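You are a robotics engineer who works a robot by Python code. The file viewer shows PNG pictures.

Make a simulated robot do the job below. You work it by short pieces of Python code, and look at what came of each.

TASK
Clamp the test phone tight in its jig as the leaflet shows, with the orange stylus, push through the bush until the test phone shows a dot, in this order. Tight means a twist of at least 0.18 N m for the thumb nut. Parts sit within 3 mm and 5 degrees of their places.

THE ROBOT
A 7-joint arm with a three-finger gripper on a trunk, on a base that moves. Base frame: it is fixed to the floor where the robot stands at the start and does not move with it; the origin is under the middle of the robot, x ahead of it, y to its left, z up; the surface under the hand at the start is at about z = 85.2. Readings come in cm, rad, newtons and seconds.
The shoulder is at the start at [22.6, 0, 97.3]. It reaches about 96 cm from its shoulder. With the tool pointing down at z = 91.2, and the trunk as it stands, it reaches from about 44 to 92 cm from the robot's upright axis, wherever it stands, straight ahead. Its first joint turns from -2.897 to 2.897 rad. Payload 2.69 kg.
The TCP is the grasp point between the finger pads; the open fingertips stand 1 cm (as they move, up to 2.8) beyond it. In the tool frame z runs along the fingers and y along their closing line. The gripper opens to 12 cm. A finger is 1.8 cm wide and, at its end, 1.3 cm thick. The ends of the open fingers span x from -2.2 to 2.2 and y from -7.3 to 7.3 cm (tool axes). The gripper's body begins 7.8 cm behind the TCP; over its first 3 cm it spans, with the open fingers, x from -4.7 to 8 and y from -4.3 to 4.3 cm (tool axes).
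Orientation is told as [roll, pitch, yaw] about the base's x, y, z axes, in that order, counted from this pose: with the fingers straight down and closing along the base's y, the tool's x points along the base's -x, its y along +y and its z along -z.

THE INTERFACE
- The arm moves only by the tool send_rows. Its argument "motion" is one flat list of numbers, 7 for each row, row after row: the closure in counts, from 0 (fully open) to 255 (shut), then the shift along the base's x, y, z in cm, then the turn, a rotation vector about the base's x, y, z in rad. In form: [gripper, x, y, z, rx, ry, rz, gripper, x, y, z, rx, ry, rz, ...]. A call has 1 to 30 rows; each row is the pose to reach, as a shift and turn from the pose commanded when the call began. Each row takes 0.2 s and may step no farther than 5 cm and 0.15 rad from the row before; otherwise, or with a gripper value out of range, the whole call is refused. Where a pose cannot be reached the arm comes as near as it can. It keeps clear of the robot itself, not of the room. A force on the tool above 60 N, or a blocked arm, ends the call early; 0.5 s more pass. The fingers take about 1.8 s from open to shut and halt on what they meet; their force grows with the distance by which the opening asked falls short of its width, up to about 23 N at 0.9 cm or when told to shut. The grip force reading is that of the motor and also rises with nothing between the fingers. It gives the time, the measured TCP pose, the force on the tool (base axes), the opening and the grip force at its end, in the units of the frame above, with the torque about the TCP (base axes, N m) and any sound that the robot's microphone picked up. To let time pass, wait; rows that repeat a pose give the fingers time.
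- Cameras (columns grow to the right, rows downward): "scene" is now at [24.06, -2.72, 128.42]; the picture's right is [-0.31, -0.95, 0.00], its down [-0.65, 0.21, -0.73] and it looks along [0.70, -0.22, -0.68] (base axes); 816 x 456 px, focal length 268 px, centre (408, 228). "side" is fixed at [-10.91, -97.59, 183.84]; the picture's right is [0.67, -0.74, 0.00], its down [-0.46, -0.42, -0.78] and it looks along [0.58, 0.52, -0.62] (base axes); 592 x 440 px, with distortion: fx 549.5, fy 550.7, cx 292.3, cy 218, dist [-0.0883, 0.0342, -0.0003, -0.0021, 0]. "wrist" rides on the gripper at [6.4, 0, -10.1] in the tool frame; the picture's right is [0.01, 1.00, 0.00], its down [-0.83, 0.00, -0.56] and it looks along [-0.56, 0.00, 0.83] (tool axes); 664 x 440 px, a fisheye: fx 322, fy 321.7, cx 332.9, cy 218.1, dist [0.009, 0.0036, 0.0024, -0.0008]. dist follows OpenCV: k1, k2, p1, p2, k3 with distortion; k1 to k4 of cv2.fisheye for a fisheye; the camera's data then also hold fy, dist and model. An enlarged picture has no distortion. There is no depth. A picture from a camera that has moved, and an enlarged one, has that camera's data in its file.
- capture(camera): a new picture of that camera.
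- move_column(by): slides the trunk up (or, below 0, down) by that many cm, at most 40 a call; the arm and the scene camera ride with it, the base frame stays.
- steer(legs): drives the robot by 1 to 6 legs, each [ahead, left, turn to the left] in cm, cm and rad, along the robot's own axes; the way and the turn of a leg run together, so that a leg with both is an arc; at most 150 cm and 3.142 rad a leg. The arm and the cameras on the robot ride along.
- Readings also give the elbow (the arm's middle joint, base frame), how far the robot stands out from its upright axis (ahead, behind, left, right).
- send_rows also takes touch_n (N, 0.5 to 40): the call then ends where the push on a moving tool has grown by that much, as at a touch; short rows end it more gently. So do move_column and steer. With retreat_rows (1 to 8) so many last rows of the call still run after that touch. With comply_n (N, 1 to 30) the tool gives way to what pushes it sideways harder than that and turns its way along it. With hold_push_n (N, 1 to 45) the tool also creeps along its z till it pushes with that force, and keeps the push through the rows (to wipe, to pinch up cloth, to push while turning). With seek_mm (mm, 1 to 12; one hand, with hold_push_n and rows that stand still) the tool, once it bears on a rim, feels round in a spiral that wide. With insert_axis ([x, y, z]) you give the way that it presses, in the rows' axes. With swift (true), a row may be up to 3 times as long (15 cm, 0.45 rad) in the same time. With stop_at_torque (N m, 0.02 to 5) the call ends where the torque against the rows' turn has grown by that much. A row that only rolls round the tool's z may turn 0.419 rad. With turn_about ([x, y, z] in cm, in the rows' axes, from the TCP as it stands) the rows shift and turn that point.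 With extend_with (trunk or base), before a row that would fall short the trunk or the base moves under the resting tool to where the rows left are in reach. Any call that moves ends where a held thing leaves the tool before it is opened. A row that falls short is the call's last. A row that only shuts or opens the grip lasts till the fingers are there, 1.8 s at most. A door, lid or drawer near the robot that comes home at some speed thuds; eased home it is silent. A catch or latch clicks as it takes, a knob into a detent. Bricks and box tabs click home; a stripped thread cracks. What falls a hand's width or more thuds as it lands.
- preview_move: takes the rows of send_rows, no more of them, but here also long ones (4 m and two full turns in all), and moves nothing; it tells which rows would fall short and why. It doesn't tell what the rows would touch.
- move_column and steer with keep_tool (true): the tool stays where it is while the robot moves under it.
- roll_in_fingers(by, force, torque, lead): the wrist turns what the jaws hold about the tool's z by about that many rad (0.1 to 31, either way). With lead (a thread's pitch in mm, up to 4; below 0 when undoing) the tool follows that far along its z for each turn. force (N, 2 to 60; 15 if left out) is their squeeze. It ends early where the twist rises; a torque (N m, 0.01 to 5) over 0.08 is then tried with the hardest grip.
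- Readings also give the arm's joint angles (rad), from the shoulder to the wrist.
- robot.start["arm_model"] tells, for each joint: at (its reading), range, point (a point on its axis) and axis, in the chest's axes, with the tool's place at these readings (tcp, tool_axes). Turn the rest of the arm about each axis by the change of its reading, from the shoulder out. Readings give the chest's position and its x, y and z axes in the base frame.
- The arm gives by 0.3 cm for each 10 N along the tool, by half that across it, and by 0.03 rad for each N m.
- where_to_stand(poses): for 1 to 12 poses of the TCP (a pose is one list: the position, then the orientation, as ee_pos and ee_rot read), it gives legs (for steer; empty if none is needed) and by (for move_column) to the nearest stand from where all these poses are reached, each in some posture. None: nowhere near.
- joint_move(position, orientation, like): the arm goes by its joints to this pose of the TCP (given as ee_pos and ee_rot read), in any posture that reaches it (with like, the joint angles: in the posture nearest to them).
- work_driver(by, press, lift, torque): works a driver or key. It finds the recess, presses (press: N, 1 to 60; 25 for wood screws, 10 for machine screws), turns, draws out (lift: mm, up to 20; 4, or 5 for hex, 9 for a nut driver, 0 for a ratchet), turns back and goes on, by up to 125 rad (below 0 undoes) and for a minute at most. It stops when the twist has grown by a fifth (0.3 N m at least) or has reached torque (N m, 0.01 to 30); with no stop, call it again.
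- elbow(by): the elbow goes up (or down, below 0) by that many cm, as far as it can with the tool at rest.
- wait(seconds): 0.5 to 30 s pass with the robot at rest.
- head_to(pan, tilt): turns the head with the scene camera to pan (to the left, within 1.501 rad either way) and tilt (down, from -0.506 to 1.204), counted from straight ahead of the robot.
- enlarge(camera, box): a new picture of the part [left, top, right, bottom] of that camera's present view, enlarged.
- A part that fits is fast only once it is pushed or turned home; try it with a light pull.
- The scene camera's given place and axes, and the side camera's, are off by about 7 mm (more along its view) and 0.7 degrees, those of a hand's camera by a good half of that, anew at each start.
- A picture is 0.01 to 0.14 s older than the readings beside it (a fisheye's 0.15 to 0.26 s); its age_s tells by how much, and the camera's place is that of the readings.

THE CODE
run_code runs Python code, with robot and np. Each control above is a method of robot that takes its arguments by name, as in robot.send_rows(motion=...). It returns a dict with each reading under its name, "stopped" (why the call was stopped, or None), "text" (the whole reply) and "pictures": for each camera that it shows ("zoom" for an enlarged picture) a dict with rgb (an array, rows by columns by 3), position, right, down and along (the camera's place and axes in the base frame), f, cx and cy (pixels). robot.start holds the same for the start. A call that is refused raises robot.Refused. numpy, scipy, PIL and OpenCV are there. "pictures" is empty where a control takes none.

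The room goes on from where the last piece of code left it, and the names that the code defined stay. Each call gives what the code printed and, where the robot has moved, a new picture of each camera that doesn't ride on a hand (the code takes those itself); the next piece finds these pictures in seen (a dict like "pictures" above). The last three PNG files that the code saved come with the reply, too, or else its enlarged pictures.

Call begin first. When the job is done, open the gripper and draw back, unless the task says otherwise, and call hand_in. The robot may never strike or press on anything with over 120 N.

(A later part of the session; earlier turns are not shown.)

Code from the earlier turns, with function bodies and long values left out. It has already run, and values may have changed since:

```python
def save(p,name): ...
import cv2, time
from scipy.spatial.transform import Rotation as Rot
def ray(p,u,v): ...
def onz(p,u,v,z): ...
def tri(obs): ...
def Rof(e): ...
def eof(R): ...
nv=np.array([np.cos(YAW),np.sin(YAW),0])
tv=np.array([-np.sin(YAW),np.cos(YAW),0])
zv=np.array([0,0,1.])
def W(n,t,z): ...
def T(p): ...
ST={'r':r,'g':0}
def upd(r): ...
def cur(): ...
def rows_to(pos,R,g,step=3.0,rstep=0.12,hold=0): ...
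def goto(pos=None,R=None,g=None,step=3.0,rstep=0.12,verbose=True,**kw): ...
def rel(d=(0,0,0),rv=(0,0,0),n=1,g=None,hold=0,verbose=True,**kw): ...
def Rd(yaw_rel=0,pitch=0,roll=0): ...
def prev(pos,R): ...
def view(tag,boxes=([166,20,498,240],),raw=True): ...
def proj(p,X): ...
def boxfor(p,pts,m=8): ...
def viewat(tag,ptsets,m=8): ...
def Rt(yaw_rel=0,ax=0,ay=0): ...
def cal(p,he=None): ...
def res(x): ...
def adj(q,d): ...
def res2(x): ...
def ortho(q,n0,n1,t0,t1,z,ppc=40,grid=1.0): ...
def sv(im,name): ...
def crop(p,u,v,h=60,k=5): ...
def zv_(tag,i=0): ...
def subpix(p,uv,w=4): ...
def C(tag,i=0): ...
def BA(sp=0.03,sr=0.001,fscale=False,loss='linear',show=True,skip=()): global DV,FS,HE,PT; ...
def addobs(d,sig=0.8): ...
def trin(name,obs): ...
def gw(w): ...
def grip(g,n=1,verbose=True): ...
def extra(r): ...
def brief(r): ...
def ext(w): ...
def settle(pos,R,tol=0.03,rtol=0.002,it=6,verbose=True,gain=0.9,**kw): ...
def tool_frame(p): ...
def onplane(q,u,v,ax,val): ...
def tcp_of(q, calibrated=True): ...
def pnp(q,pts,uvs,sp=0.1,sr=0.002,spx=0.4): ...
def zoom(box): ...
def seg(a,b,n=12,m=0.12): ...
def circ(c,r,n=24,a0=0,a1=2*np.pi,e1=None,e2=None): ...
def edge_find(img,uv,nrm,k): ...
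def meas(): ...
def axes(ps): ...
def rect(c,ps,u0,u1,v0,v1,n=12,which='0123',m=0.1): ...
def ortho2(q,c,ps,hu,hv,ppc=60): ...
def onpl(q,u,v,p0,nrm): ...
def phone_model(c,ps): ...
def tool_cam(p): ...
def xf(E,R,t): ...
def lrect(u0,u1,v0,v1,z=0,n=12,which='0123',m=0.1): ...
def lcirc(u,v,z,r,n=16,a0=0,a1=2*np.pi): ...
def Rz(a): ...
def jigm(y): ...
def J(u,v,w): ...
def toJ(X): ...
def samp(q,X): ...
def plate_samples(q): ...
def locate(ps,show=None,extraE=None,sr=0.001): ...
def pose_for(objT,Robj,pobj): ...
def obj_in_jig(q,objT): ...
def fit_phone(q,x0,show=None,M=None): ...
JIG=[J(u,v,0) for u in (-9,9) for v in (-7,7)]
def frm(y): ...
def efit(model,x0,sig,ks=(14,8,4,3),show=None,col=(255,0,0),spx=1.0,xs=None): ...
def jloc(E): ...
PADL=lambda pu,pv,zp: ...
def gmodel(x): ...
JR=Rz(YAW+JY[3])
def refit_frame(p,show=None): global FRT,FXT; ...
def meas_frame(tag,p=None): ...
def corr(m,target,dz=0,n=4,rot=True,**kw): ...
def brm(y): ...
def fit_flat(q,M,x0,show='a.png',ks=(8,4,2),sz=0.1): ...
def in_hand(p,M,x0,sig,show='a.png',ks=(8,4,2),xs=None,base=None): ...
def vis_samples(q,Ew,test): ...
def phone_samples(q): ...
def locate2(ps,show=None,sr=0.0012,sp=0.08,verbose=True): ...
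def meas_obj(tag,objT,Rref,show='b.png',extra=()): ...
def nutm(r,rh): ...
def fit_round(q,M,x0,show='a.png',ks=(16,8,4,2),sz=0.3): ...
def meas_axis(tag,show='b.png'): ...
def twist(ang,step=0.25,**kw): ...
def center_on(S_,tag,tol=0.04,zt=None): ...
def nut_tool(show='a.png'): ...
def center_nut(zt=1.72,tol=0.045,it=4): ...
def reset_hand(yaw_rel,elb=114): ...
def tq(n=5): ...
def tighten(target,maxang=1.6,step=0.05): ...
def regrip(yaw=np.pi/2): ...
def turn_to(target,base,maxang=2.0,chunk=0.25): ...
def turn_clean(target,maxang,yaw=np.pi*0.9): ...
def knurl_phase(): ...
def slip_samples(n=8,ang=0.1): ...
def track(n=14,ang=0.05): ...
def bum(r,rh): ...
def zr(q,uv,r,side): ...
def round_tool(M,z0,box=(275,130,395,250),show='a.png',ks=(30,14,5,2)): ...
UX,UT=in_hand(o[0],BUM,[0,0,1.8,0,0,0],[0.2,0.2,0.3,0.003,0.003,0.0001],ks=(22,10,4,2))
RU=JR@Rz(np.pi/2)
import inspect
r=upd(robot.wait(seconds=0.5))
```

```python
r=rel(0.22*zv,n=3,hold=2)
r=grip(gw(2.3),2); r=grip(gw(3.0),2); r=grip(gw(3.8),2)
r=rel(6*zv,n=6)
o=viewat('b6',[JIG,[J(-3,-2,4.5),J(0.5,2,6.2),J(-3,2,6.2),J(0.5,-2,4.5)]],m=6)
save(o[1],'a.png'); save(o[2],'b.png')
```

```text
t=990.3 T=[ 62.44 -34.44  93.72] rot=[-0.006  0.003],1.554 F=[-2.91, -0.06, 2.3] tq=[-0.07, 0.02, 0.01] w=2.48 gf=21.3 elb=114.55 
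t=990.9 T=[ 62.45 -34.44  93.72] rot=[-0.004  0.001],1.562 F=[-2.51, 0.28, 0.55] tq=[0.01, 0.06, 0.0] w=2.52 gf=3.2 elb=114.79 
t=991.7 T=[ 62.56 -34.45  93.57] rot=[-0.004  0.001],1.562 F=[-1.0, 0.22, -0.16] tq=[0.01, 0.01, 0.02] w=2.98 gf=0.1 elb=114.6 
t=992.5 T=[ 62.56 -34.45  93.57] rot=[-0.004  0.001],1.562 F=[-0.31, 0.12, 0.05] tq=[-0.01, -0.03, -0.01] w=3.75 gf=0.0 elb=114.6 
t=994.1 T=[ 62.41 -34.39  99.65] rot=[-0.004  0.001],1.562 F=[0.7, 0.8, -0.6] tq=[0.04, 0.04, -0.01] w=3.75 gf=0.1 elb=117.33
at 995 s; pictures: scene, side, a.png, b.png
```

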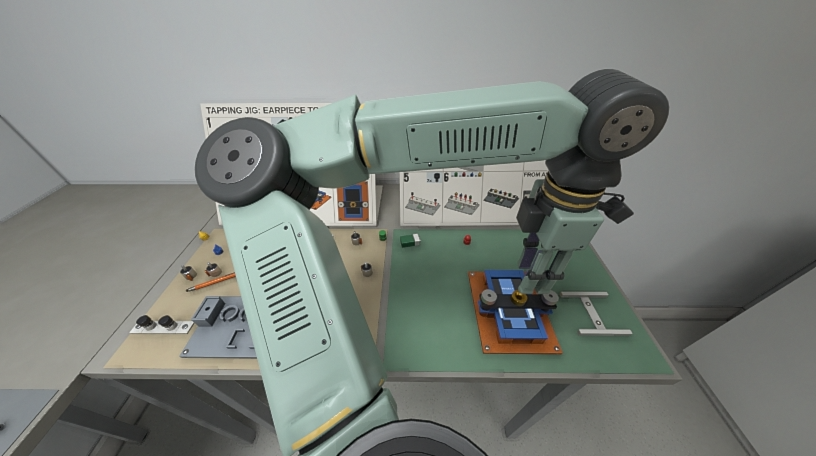

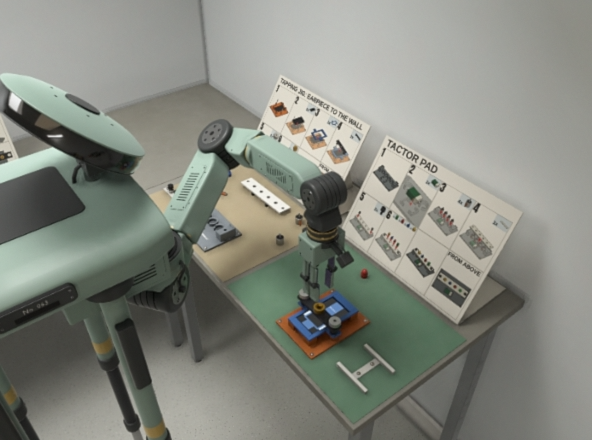

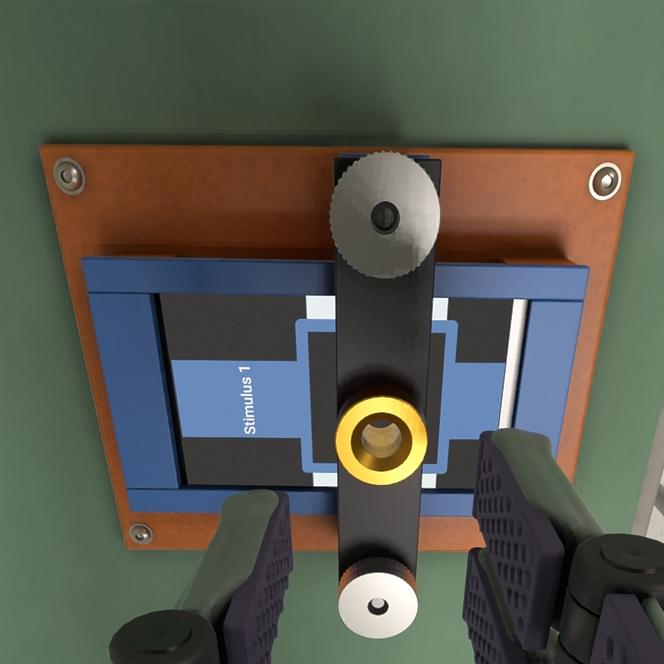

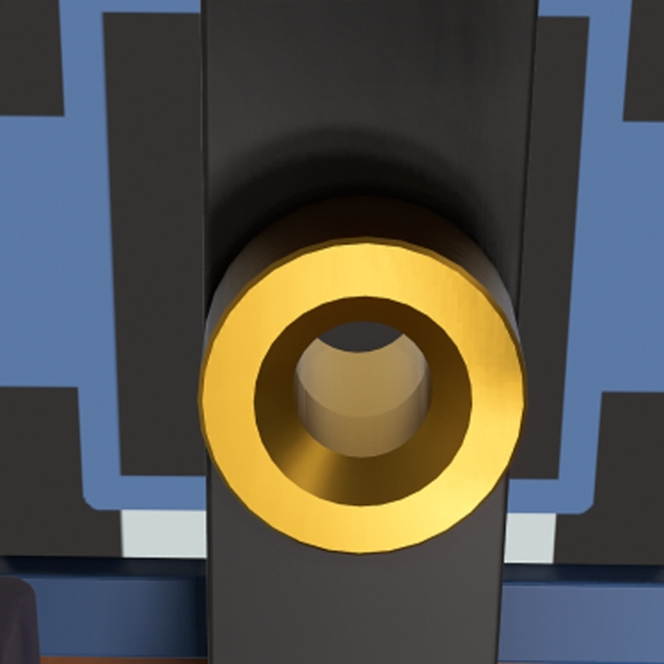

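```python
r=rel(6*zv,n=4)
p=robot.enlarge(camera='scene',box=[480,275,560,335])['pictures']['zoom']; save(p,'a.png')
p=robot.enlarge(camera='side',box=[285,285,365,345])['pictures']['zoom']; save(p,'b.png')
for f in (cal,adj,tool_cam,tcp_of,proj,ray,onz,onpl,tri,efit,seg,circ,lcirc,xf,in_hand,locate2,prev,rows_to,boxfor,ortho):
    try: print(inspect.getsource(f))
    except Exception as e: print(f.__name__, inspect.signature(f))
print(r['text']); print(robot.start['arm_model'])
```

```text
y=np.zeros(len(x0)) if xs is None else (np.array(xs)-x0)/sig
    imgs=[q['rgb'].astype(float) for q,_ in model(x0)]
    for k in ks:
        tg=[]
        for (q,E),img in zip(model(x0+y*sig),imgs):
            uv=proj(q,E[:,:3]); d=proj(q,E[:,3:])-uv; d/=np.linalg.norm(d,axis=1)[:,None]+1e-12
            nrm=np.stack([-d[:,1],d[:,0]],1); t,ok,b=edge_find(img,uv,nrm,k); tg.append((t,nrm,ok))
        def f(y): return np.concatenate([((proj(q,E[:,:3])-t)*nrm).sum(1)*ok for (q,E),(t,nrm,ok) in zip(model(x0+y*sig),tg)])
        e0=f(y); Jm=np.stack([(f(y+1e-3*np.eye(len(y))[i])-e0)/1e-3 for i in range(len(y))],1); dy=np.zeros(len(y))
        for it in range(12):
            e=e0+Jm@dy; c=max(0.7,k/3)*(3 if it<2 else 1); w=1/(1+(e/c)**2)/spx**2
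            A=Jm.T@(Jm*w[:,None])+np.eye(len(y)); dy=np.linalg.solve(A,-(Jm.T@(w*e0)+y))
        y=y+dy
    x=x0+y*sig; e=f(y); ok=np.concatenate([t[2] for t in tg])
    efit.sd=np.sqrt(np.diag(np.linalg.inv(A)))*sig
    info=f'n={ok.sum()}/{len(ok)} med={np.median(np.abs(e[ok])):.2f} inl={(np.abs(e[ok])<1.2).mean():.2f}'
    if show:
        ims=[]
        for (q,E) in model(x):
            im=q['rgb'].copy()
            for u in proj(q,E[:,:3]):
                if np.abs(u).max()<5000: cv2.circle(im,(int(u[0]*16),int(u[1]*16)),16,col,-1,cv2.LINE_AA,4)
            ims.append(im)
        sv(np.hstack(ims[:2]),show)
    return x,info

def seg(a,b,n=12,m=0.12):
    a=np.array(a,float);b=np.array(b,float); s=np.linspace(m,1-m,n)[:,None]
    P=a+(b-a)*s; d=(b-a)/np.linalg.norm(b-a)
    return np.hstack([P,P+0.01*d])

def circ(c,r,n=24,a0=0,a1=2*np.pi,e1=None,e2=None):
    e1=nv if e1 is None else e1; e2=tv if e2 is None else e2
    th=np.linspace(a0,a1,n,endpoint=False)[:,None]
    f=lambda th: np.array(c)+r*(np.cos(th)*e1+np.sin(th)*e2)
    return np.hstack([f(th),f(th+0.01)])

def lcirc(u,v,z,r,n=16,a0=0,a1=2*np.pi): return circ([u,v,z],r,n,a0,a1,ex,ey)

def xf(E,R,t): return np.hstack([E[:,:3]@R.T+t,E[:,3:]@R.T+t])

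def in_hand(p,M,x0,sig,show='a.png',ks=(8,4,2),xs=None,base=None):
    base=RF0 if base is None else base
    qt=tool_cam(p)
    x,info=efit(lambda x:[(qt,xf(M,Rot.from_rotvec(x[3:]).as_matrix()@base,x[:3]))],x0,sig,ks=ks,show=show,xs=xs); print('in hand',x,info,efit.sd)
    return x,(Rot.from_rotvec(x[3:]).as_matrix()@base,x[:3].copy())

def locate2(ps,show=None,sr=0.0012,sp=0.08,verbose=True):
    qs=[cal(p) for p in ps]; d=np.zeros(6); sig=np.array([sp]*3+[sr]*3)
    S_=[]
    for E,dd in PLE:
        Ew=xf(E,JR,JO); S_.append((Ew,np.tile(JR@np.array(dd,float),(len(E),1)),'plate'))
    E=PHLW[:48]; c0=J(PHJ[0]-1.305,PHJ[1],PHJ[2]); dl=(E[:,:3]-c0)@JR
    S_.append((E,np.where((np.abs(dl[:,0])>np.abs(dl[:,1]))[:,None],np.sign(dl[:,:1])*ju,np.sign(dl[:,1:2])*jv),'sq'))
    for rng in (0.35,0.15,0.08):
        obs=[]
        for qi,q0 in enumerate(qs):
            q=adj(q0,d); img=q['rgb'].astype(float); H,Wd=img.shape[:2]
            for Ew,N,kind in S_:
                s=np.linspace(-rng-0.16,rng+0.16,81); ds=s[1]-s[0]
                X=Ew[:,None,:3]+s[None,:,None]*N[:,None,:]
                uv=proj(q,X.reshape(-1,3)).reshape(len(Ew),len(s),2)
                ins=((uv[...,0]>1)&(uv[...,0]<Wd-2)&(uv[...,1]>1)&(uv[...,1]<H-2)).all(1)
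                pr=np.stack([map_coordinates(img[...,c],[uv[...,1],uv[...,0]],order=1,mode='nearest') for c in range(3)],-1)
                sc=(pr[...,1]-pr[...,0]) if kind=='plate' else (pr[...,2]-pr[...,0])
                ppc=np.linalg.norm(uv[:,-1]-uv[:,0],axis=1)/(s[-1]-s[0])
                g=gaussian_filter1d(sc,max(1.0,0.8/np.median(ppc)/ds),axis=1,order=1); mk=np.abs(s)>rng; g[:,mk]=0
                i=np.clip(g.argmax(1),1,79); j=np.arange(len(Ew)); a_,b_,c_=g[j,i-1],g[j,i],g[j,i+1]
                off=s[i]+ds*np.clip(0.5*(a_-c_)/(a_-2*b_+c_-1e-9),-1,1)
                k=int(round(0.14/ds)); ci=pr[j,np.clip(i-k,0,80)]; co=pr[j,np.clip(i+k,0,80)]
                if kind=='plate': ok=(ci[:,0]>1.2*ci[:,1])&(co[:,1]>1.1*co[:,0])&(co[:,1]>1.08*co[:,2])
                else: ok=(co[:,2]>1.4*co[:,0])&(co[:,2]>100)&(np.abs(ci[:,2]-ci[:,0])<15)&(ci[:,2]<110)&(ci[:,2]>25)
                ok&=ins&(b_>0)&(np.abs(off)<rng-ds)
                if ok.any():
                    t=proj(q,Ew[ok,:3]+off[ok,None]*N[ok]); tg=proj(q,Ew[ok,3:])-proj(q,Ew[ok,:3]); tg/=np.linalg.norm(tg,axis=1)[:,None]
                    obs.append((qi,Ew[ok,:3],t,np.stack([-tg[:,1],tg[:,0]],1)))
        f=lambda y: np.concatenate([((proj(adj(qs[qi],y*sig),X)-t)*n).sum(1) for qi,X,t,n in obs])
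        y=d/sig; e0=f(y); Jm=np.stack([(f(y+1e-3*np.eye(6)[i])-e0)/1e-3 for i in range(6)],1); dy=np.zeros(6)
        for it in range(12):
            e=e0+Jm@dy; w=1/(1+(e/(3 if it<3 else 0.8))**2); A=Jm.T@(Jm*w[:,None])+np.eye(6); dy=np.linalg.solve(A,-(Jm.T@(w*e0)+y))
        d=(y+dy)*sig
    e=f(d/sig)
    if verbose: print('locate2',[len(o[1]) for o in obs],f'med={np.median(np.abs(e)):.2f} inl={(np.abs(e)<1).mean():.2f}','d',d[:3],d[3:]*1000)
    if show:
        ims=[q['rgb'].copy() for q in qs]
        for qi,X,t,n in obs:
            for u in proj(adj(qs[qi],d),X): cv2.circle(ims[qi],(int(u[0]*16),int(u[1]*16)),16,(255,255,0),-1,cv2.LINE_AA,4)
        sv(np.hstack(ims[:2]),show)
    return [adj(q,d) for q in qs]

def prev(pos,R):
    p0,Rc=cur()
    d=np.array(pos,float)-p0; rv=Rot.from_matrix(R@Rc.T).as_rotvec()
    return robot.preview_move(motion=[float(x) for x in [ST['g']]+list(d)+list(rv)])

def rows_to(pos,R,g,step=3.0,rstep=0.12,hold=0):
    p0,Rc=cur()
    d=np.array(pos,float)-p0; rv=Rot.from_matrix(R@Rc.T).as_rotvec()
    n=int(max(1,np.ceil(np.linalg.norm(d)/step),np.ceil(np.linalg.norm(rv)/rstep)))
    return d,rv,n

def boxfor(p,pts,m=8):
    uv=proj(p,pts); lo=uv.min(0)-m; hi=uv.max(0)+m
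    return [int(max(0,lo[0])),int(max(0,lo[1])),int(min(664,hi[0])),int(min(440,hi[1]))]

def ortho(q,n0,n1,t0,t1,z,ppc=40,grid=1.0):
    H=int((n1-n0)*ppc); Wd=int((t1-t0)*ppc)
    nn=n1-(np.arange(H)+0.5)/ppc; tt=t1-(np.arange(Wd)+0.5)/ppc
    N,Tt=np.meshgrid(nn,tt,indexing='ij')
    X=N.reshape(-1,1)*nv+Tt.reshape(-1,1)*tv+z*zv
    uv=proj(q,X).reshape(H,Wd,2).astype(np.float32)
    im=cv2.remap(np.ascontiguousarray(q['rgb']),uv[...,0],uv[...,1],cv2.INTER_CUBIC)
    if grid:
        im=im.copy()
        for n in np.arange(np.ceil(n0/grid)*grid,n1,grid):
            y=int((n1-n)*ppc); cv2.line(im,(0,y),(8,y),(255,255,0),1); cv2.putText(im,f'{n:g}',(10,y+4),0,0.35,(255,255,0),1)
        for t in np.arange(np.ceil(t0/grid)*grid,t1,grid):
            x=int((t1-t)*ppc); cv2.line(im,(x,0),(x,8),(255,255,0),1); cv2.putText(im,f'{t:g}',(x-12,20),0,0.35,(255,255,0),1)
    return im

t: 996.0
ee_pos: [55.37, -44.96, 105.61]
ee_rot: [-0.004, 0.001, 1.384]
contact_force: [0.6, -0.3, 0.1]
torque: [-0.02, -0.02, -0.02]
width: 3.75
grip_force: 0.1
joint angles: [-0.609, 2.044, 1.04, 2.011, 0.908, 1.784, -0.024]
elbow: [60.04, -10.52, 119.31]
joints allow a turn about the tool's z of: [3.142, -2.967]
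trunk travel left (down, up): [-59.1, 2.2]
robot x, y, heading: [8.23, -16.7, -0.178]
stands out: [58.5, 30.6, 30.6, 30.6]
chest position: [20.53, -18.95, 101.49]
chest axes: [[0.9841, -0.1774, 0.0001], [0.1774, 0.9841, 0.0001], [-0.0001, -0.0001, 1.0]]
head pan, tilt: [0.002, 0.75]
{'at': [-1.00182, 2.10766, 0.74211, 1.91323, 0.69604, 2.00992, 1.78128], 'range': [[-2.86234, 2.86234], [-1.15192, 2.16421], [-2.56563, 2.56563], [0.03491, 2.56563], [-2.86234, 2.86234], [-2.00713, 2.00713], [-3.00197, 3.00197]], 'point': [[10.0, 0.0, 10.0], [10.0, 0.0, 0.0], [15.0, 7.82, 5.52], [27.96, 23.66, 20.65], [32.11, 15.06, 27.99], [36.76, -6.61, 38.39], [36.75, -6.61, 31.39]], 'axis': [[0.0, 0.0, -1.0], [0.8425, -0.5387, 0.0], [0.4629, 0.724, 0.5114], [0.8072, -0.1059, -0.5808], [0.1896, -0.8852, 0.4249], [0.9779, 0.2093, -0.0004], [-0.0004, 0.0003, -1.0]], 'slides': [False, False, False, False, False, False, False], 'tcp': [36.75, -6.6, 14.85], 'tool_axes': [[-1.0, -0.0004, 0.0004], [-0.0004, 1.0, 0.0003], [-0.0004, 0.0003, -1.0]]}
at 996 s; pictures: scene, side, a.png, b.png
```

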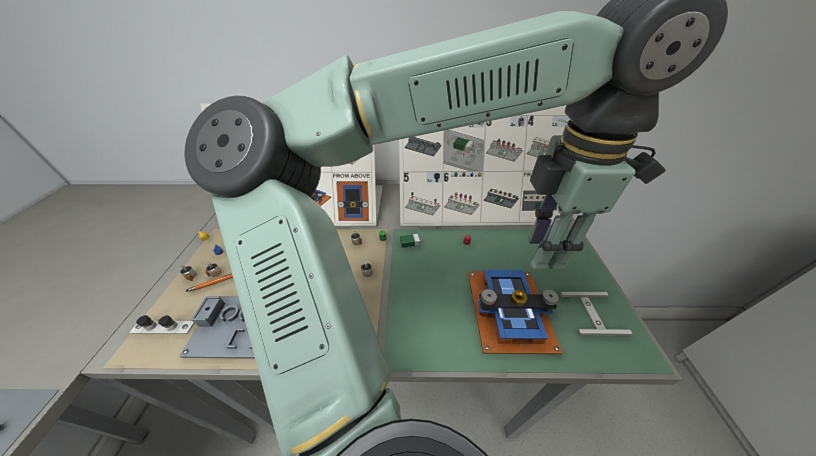

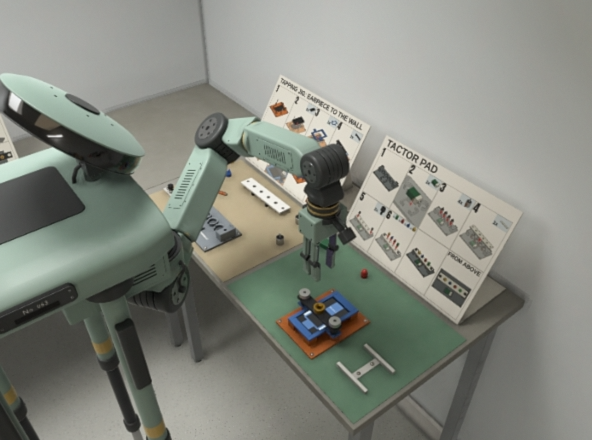

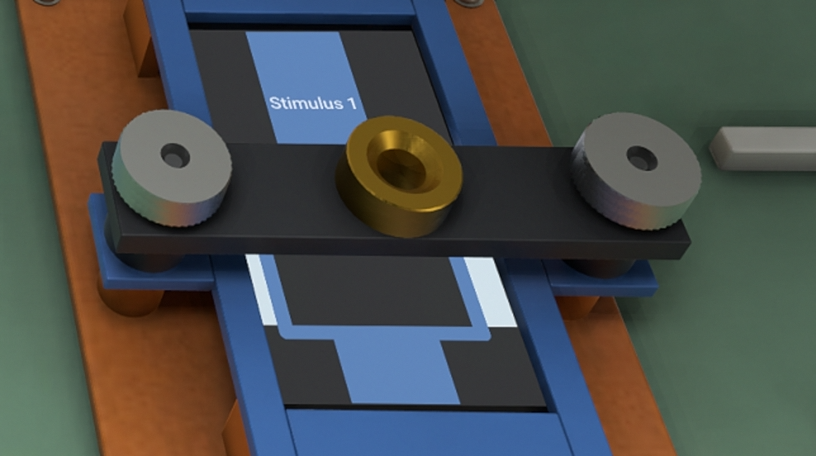

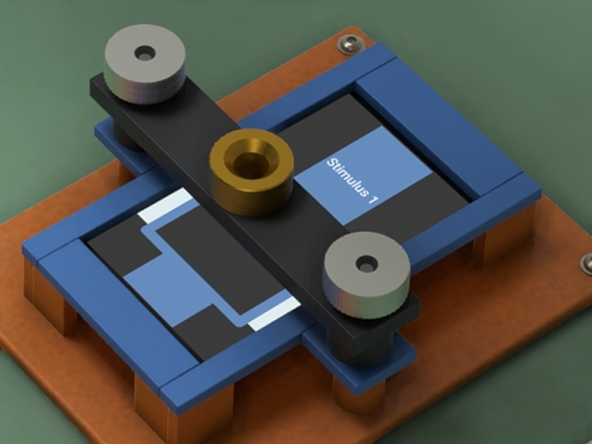

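```python
r=goto(W(68,-10,105),Rd(1.7))
r=goto(W(69,24,102),Rd(2.0))
print(r['text'].split('joint angles')[1].split('\n')[0])
o=viewat('s1',[[W(66,20,85.3),W(75,20,85.3),W(66,34,85.3),W(75,34,85.3)]],m=6)
S1=o
save(o[0],'a.png'); save(o[1],'b.png')
sv(ortho(cal(o[1]),64,78,18,36,85.7,ppc=50),'c.png')
```

```text
t=998.3 T=[ 68.01 -10.06 104.98] rot=[-0.003  0.004],1.690 F=[-1.0, -0.8, 0.3] tq=[0.02, 0.01, -0.02] w=3.75 gf=0.0 elb=114.64 
t=1001.1 T=[ 68.84  24.15 101.99] rot=[0.002 0.   ],2.006 F=[0.3, 0.0, -0.2] tq=[-0.01, -0.01, 0.01] w=3.75 gf=0.0 elb=113.25 
: [-1.62, 1.878, 1.262, 1.475, 1.279, 1.895, 1.183]
at 1002 s; pictures: scene, side, a.png, b.png, c.png
```

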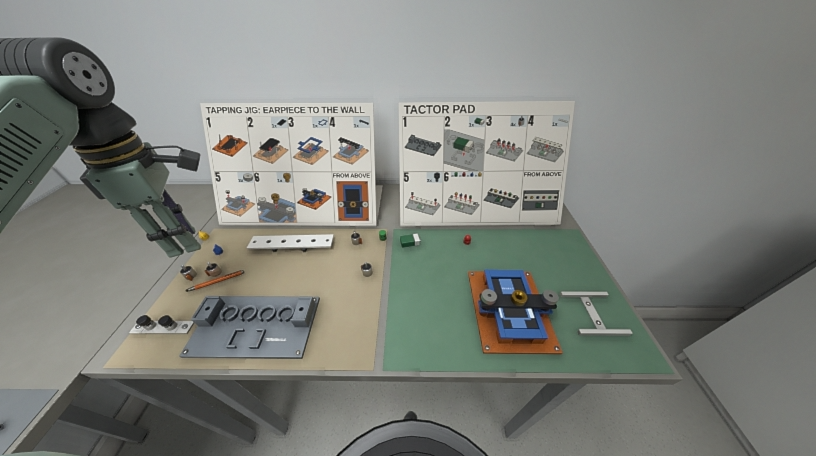

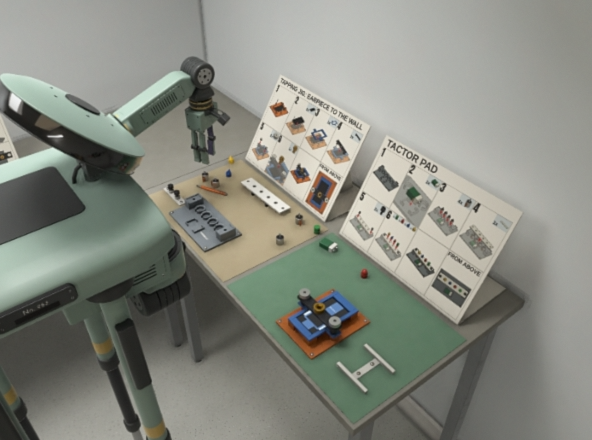

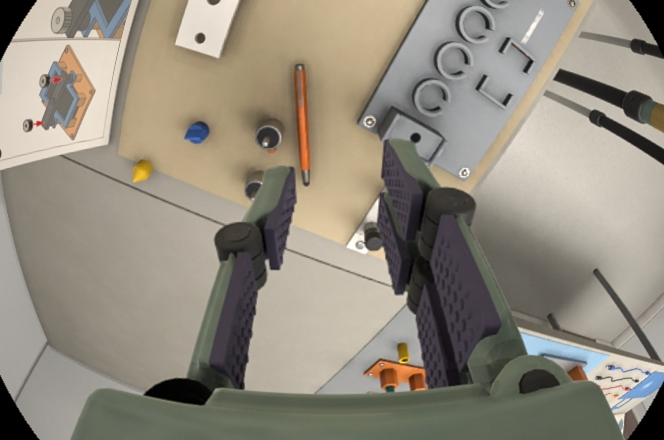

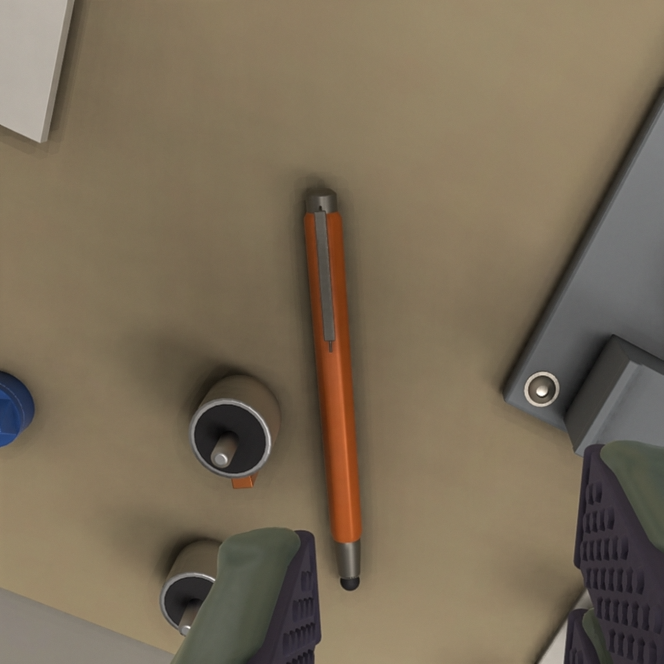

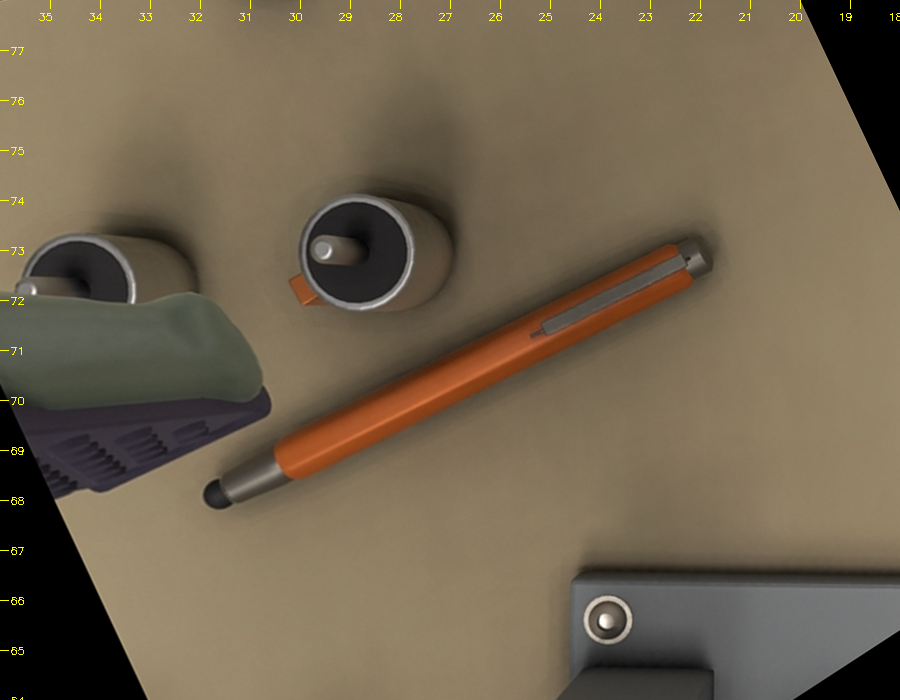

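```python
AM=robot.start['arm_model']
from scipy.optimize import least_squares
def chest(r=None):
    r=r or ST['r']; t=r['text']
    import ast
    cp=np.array(ast.literal_eval(t.split('chest position: ')[1].split('\n')[0])); ca=np.array(ast.literal_eval(t.split('chest axes: ')[1].split('\n')[0]))
    return cp,ca.T
def joints(r=None):
    import ast
    r=r or ST['r']; return np.array(ast.literal_eval(r['text'].split('joint angles: ')[1].split('\n')[0]))
def fk(q,C):
    R=np.eye(3); t=np.zeros(3); pts=[]
    for i in range(7):
        p=np.array(AM['point'][i]); a=np.array(AM['axis'][i]); a=a/np.linalg.norm(a)
        pts.append(R@p+t)
        Ri=Rot.from_rotvec(a*(q[i]-AM['at'][i])).as_matrix()
        t=R@(p-Ri@p)+t; R=R@Ri
    tp=R@np.array(AM['tcp'])+t; Rt_=R@np.array(AM['tool_axes']).T
    return C[0]+C[1]@tp,C[1]@Rt_,np.array([C[0]+C[1]@p for p in pts])
C=chest(); q0=joints(); f=fk(q0,C); print(T(f[0]),T(cur()[0]),np.abs(f[1]-cur()[1]).max()); print([np.round(T(p),1) for p in f[2]])
RG=np.array(AM['range'])
def ik(pos,R,C,q0,wq=0.05):
    def res(q):
        p,Rq,_=fk(q,C); return np.r_[(p-pos)*1,Rot.from_matrix(Rq@R.T).as_rotvec()*30,wq*(q-q0)]
    s=least_squares(res,np.clip(q0,RG[:,0]+.02,RG[:,1]-.02),bounds=(RG[:,0]+0.01,RG[:,1]-0.01)); return s.x,np.linalg.norm(s.fun[:6])
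def Rh(az,dip=0):
    z=np.cos(az)*nv+np.sin(az)*tv; x=zv.copy(); R=np.stack([x,np.cross(z,x),z],1)
    return R@Rot.from_rotvec([0,-dip,0]).as_matrix()
for back,left in ((0,0),(10,0),(20,0),(28,0),(15,15),(20,-15)):
  Cb=(C[0]-back*nv+left*tv,C[1])
  for az in (0,-0.4,-0.8,-1.2,-1.57,-1.9):
    R=Rh(az); pos=J(-1.33,0,10.4)-2.3*R[:,2]
    q=q0.copy(); R0=Rd(2.0); p0=W(60,10,110)
    for s in np.linspace(0,1,8):
        Rs=Rot.from_rotvec(s*Rot.from_matrix(R@R0.T).as_rotvec()).as_matrix()@R0
        q,e=ik(p0+(pos-p0)*s,Rs,Cb,q)
    pts=fk(q,Cb)[2]
    print(back,left,az,np.round(q,2),round(e,2),'elb',np.round(T(pts[3])),'wr',np.round(T(pts[5])))
ims=[]
for pan in (1.5,-1.5):
    robot.head_to(pan=pan,tilt=0.9); ims.append(robot.capture(camera='scene')['pictures']['scene']['rgb'])
upd(robot.head_to(pan=0,tilt=0.75))
sv(np.vstack(ims),'a.png')
```

```text
[ 68.911  24.102 102.168] [ 68.87   24.105 102.   ] 0.00031792253987195096
[array([ 33.6, -15. , 111.4]), array([ 33.6, -15. , 101.4]), array([ 33.1,  -4.7, 104.7]), array([ 35.3,  19.1, 113.3]), array([ 45.7,  23. , 118. ]), array([ 68.9,  24. , 125.7]), array([ 68.9,  24. , 118.7])]
0 0 0 [-0.1   2.15  1.8   2.56  2.32  2.   -2.4 ] 12.54 elb [ 64. -15. 121.] wr [ 46. -40. 101.]
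0 0 -0.4 [ 0.06  2.15  2.1   2.56  2.69  2.   -2.46] 14.78 elb [ 64. -20. 120.] wr [ 46. -39.  95.]
0 0 -0.8 [-1.61  1.11  2.02  2.56 -0.38 -0.    2.58] 12.85 elb [36. 17. 84.] wr [ 57. -12.  88.]
0 0 -1.2 [-1.53  1.48  1.81  2.56 -0.06  0.28  1.88] 5.45 elb [38. 21. 97.] wr [59. -9. 95.]
0 0 -1.57 [-1.5   0.85  1.51  2.48  0.99  0.91  0.8 ] 0.0 elb [39. 12. 78.] wr [62. -9. 96.]
0 0 -1.9 [-0.69  2.15  2.56  2.43 -1.14  1.21 -2.99] 12.76 elb [ 59.   4. 119.] wr [ 62. -13.  87.]
10 0 0 [ 0.58  0.08  0.44  2.56  1.12 -1.35  2.67] 2.92 elb [ 28. -20.  66.] wr [ 38. -38.  95.]
10 0 -0.4 [-1.01 -0.89  1.3   2.56  2.85  0.77  1.05] 8.61 elb [ 12. -40.  78.] wr [ 44. -30.  91.]
10 0 -0.8 [-0.07  0.03  0.05  2.56  2.15  1.21  0.46] 5.23 elb [ 28. -15.  66.] wr [ 50. -15.  94.]
10 0 -1.2 [-1.4   1.49  1.72  2.47 -0.07  0.12  1.82] 0.0 elb [33. 20. 98.] wr [ 53. -10.  96.]
10 0 -1.57 [-1.25  1.07  1.45  2.18  0.74  0.82  1.05] 0.0 elb [37. 14. 84.] wr [62. -9. 96.]
10 0 -1.9 [-0.95  0.9   1.15  1.9   0.76  1.31  1.03] 0.0 elb [43.  7. 80.] wr [ 71. -10.  96.]
20 0 0 [-0.33  2.14  2.03  2.46  2.8   1.87 -2.33] 0.0 elb [ 44.  -8. 120.] wr [ 37. -35.  96.]
20 0 -0.4 [ 1.69  1.23 -1.73  2.56  2.85  1.27  1.38] 1.17 elb [ 13. -49.  89.] wr [ 39. -24.  95.]
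20 0 -0.8 [-1.22  0.83  1.48  2.44  2.46  0.64 -0.34] 0.0 elb [26.  9. 77.] wr [ 44. -16.  96.]
20 0 -1.2 [-1.16  0.91  1.34  2.16  1.34  0.65  0.61] 0.0 elb [28. 10. 80.] wr [ 53. -10.  96.]
20 0 -1.57 [-1.04  1.58  1.71  1.83 -0.11  0.79  1.77] 0.0 elb [ 35.  14. 101.] wr [62. -9. 96.]
20 0 -1.9 [-0.77  1.12  1.18  1.49  0.58  1.36  1.25] 0.0 elb [40.  6. 87.] wr [ 71. -10.  96.]
28 0 0 [-0.35  2.15  2.09  2.26  2.85  1.64 -2.3 ] 0.15 elb [ 36.  -7. 120.] wr [ 37. -35.  96.]
28 0 -0.4 [0.08 2.15 2.56 2.31 2.85 1.92 2.99] 22.32 elb [ 37. -20. 119.] wr [ 31. -35.  87.]
28 0 -0.8 [-1.03  1.74  1.81  2.19  0.69 -0.45  0.83] 0.0 elb [ 27.  14. 107.] wr [ 44. -16.  96.]
28 0 -1.2 [-0.94  0.91  1.16  1.89  1.26  0.73  0.75] 0.0 elb [25.  7. 80.] wr [ 53. -10.  96.]
28 0 -1.57 [-0.69  0.95  0.93  1.51  0.95  1.2   1.07] 0.0 elb [31.  2. 82.] wr [62. -9. 96.]
28 0 -1.9 [-0.53  1.78  2.12  1.07 -0.5   1.51  1.92] 0.0 elb [ 38.   0. 107.] wr [ 71. -10.  96.]
15 15 0 [ 0.2   2.13  2.09  2.19  2.5   2.   -2.36] 0.0 elb [ 49.  -9. 119.] wr [ 37. -35.  96.]
15 15 -0.4 [-0.1   2.15  2.    2.41  2.85  1.69 -2.28] 1.54 elb [ 50.  -0. 120.] wr [ 38. -26.  97.]
15 15 -0.8 [0.43 2.15 2.56 2.43 2.85 2.   2.99] 22.18 elb [ 46. -15. 119.] wr [ 32. -25.  87.]
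15 15 -1.2 [-0.8   1.76  1.82  2.28  0.87 -0.4   0.67] 0.0 elb [ 46.  23. 107.] wr [ 53. -10.  96.]
15 15 -1.57 [-0.74  0.93  1.26  2.    1.18  0.72  0.78] 0.0 elb [43. 17. 81.] wr [62. -9. 96.]
15 15 -1.9 [-0.62  1.17  1.33  1.68 -2.57 -0.97 -1.89] 0.0 elb [48. 17. 88.] wr [ 71. -10.  96.]
20 -15 0 [-1.14  1.13  1.7   2.56  0.33 -1.41  1.87] 3.47 elb [30. -2. 86.] wr [ 40. -36.  95.]
20 -15 -0.4 [-1.13  0.15  0.93  2.56  2.43  1.1   0.22] 1.28 elb [ 19. -25.  66.] wr [ 40. -24.  96.]
20 -15 -0.8 [-1.61  0.87  1.43  2.35  1.6   0.6   0.37] 0.0 elb [16. -2. 79.] wr [ 44. -16.  96.]
20 -15 -1.2 [-1.31  2.04  2.06  2.02 -0.88  0.89  2.4 ] 0.0 elb [ 25.   1. 116.] wr [ 53. -10.  96.]
20 -15 -1.57 [-1.25  1.34  1.5   1.67  0.26  1.17  1.47] 0.0 elb [28.  2. 94.] wr [62. -9. 96.]
20 -15 -1.9 [-0.88  1.05  0.98  1.34  0.63  1.72  1.2 ] 0.0 elb [36. -7. 85.] wr [ 71. -10.  96.]
at 1009 s; pictures: scene, side, a.png
```

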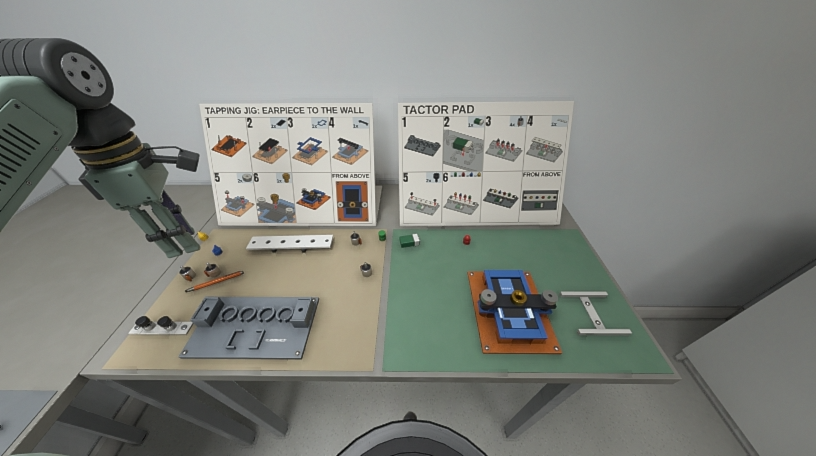

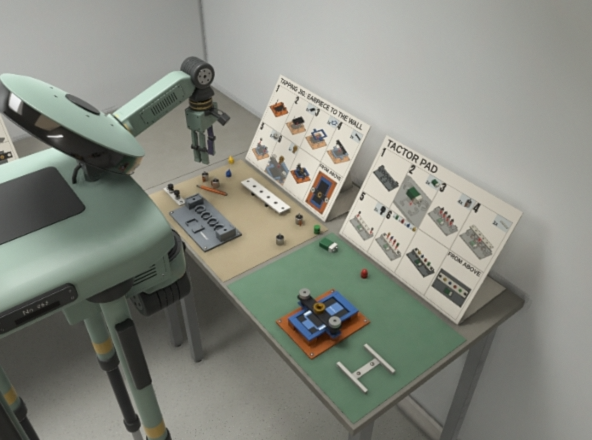

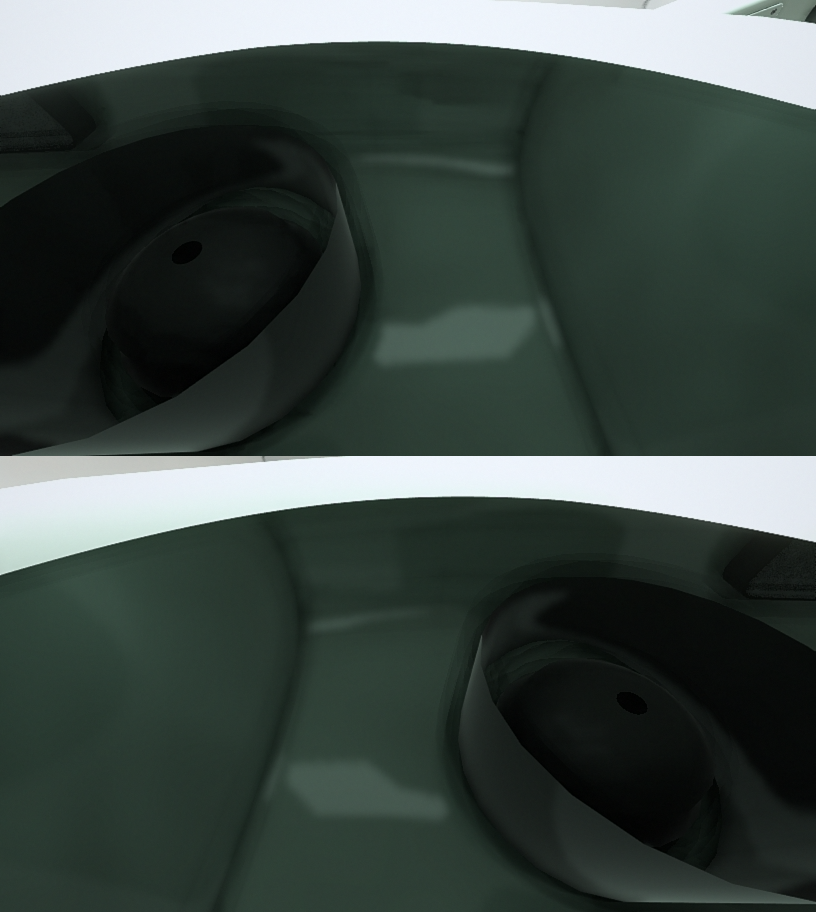

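```python
r=goto(W(56,30,112),Rt(3.0,0,0.35))
print(joints())
o=view('bk',boxes=()); save(o[0],'a.png')
p=cal(o[0])
im=o[0]['rgb'].copy()
rb=np.array([8.23,-16.7,0])
for back,col in ((0,(255,255,0)),(22,(255,0,0))):
    E=circ(rb-back*nv,31,48)
    for u in proj(p,E[:,:3]): cv2.circle(im,(int(u[0]),int(u[1])),2,col,-1)
sv(cv2.resize(im,None,fx=1.6,fy=1.6,interpolation=cv2.INTER_CUBIC),'a.png')
```

```text
t=1010.0 T=[ 63.55  26.48 106.24] rot=[-0.016 -0.149],2.426 F=[0.3, -1.1, 0.2] tq=[-0.01, -0.03, -0.02] w=3.75 gf=0.0 elb=116.47 out of reach, approached as far as the arm can: row 4 (row 4: the arm would meet the robot's body; short by 0.4 cm and 0.017 rad)
[-1.698  1.969  1.244  1.482  1.309  1.997  0.848]
at 1011 s; pictures: scene, side, a.png
```

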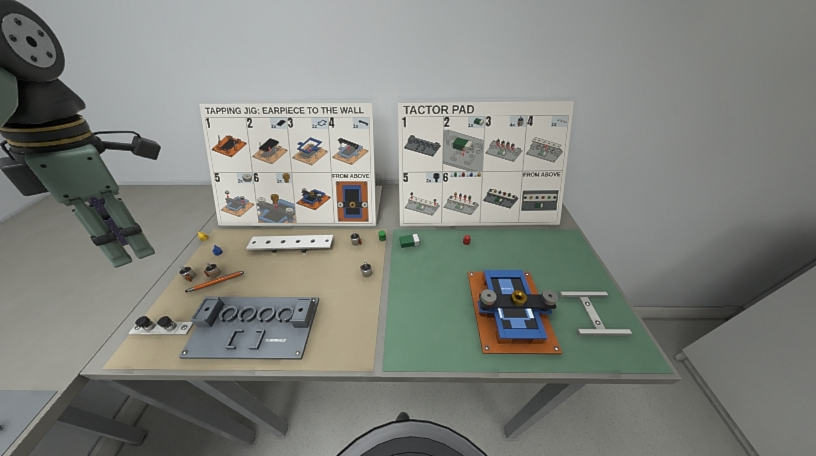

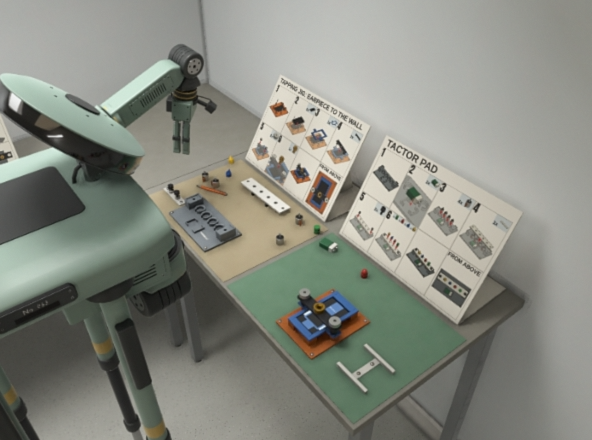

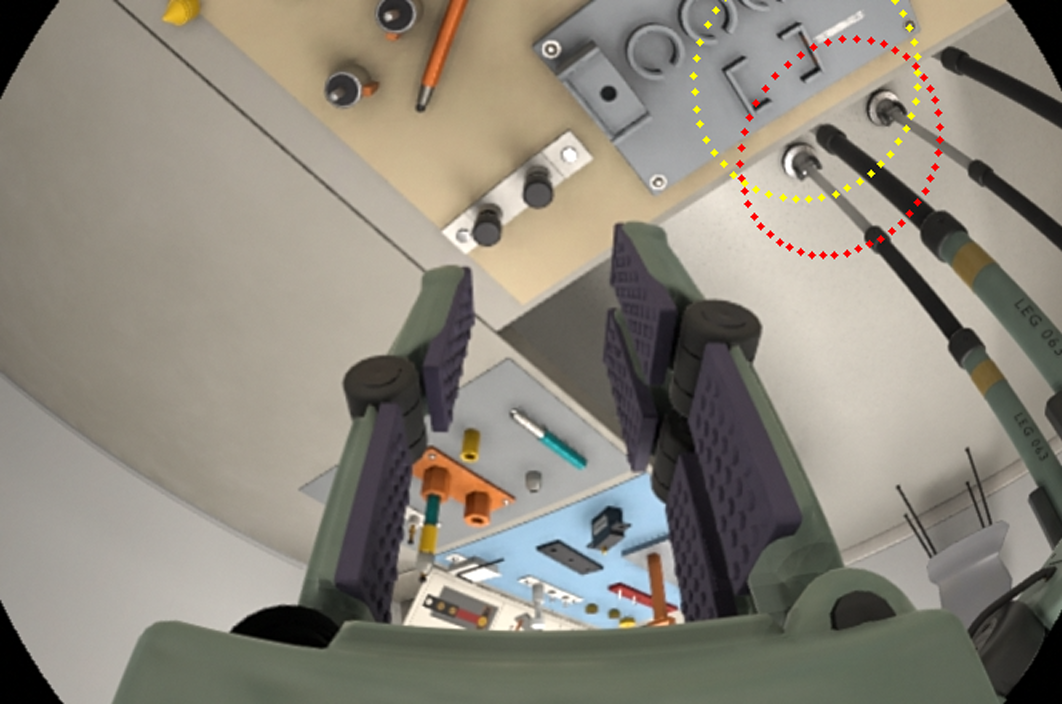

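```python
SB=W(72.95,21.8,85.67); STP=W(68.0,31.9,85.67); sd=(STP-SB)/np.linalg.norm(STP-SB)
yawS=np.arctan2(T(sd)[1],T(sd)[0]); print(yawS,np.linalg.norm(STP-SB))
G=SB+2.8*sd
r=goto(G+14*zv,Rd(yawS),g=gw(2.8))
box=[SB-0.5*sd+nv,SB-0.5*sd-nv,STP+0.5*sd+nv,STP+0.5*sd-nv]
S2=viewat('s2',[box],m=6)
r=goto(G+8*zv+4*sd,Rd(yawS))
S3=viewat('s3',[box],m=6)
r=goto(G+7*zv,Rd(yawS))
S4=viewat('s4',[box],m=6)
sv(np.hstack([S2[1]['rgb'],S3[1]['rgb']]),'a.png'); save(S4[1],'b.png')
```

```text
2.0264918171382034 11.247777558255677
t=1012.2 T=[71.67 24.34 99.5 ] rot=[ 0.005 -0.002],2.026 F=[-0.9, 0.3, 0.3] tq=[0.02, 0.0, 0.01] w=2.76 gf=0.1 elb=112.53 
t=1014.0 T=[69.95 28.02 93.7 ] rot=[ 0.005 -0.002],2.027 F=[1.1, 0.4, -0.7] tq=[-0.04, -0.03, 0.01] w=2.76 gf=0.0 elb=110.77 
t=1015.6 T=[71.65 24.29 92.79] rot=[-0.006 -0.001],2.029 F=[0.3, 0.6, -0.4] tq=[0.02, 0.0, -0.01] w=2.76 gf=0.1 elb=110.49
at 1016 s; pictures: scene, side, a.png, b.png
```

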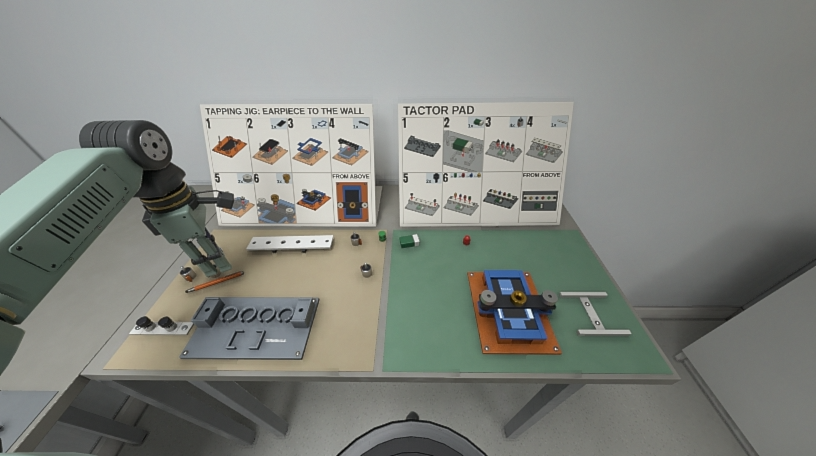

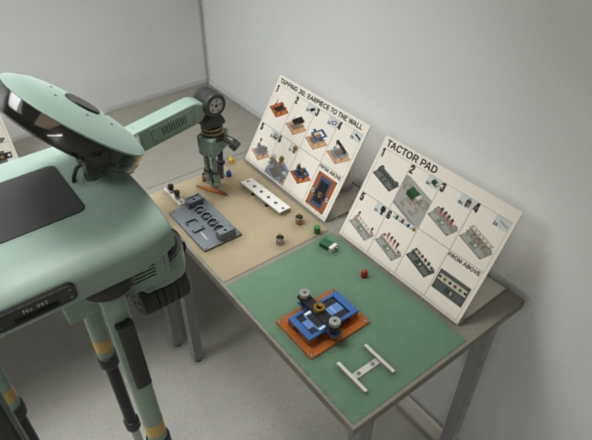

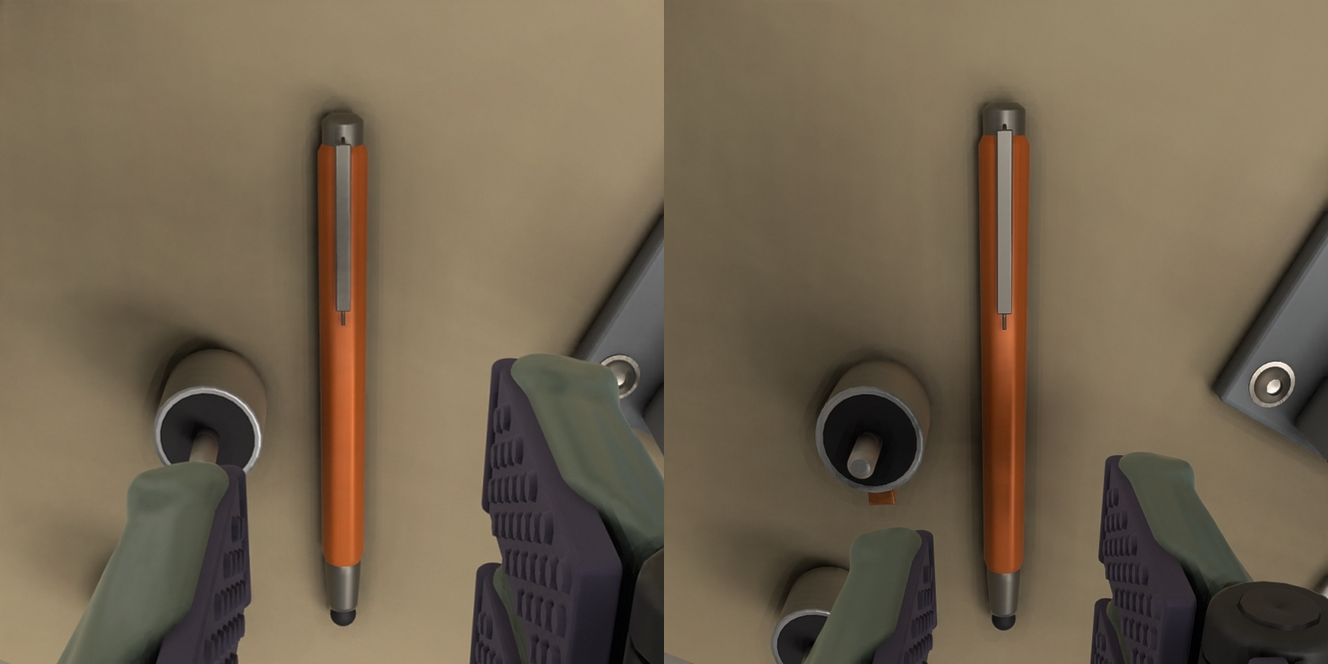

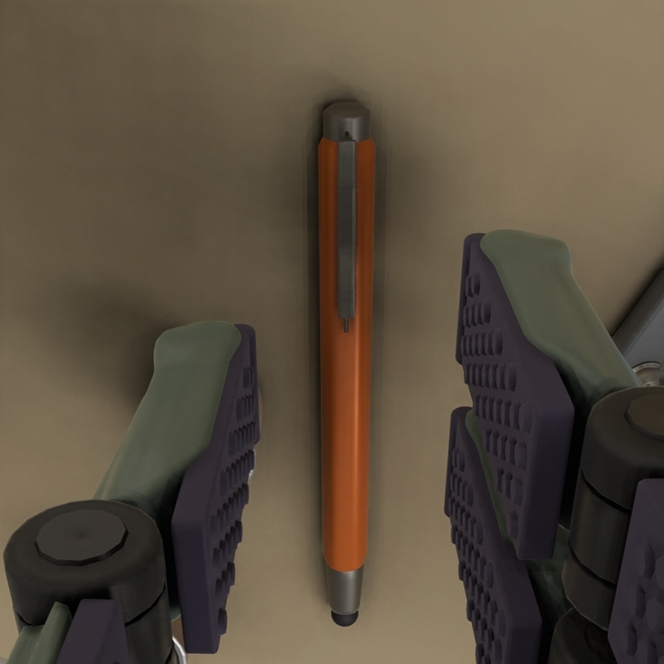

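```python
sl=np.cross(zv,sd)
def strip(q,O,a,l,s0=-1,s1=12.5,w=1.2,ppc=80):
    ss=s0+(np.arange(int((s1-s0)*ppc))+.5)/ppc; ll=w-(np.arange(int(2*w*ppc))+.5)/ppc
    S_,L_=np.meshgrid(ss,ll); X=O+S_.reshape(-1,1)*a+L_.reshape(-1,1)*l
    uv=proj(q,X).reshape(len(ll),len(ss),2).astype(np.float32)
    im=cv2.remap(np.ascontiguousarray(q['rgb']),uv[...,0],uv[...,1],cv2.INTER_CUBIC)
    return im,ss,ll
def barrel(im,ss,ll):
    f=im.astype(float); sc=(f[...,0]-f[...,1])/(f[...,0]+f[...,1]+1); mk=sc>0.2
    out=[]
    for j in range(0,len(ss),8):
        i=np.where(mk[:,j])[0]
        if len(i)>20: out.append((ss[j],ll[i[0]],ll[i[-1]]))
    return np.array(out)
ims=[]
for o in (S1,S2,S3,S4):
    q=cal(o[1]); im,ss,ll=strip(q,SB,sd,sl); b=barrel(im,ss,ll); bb=b[(b[:,0]>1.5)&(b[:,0]<9)]
    print(np.round(T(q['position']),2),'range',b[0,0],b[-1,0],'mid fit',np.polyfit(bb[:,0],bb[:,1:].mean(1),1),'width',np.median(bb[:,1]-bb[:,2]))
    im=im.copy()
    for s in range(-1,13): x=int((s+1)*80); cv2.line(im,(x,0),(x,25),(255,255,0),1); cv2.putText(im,str(s),(x+2,20),0,0.4,(255,255,0),1)
    cv2.line(im,(0,96),(40,96),(0,255,255),1); cv2.line(im,(1040,96),(1080,96),(0,255,255),1)
    ims.append(im)
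sv(np.vstack(ims),'a.png')
```

```text
[ 71.95  18.11 112.24] range 0.60625 9.60625 mid fit [ 0.008 -0.047] width 0.9375
[ 74.81  18.57 109.68] range 0.70625 9.70625 mid fit [ 0.01  -0.062] width 0.9374999999999999
[ 73.16  22.08 103.97] range 0.60625 9.60625 mid fit [ 0.008 -0.112] width 0.95
[ 74.82  18.4  102.89] range 0.60625 9.60625 mid fit [ 0.008 -0.041] width 0.9375
at 1016 s; pictures: a.png
```

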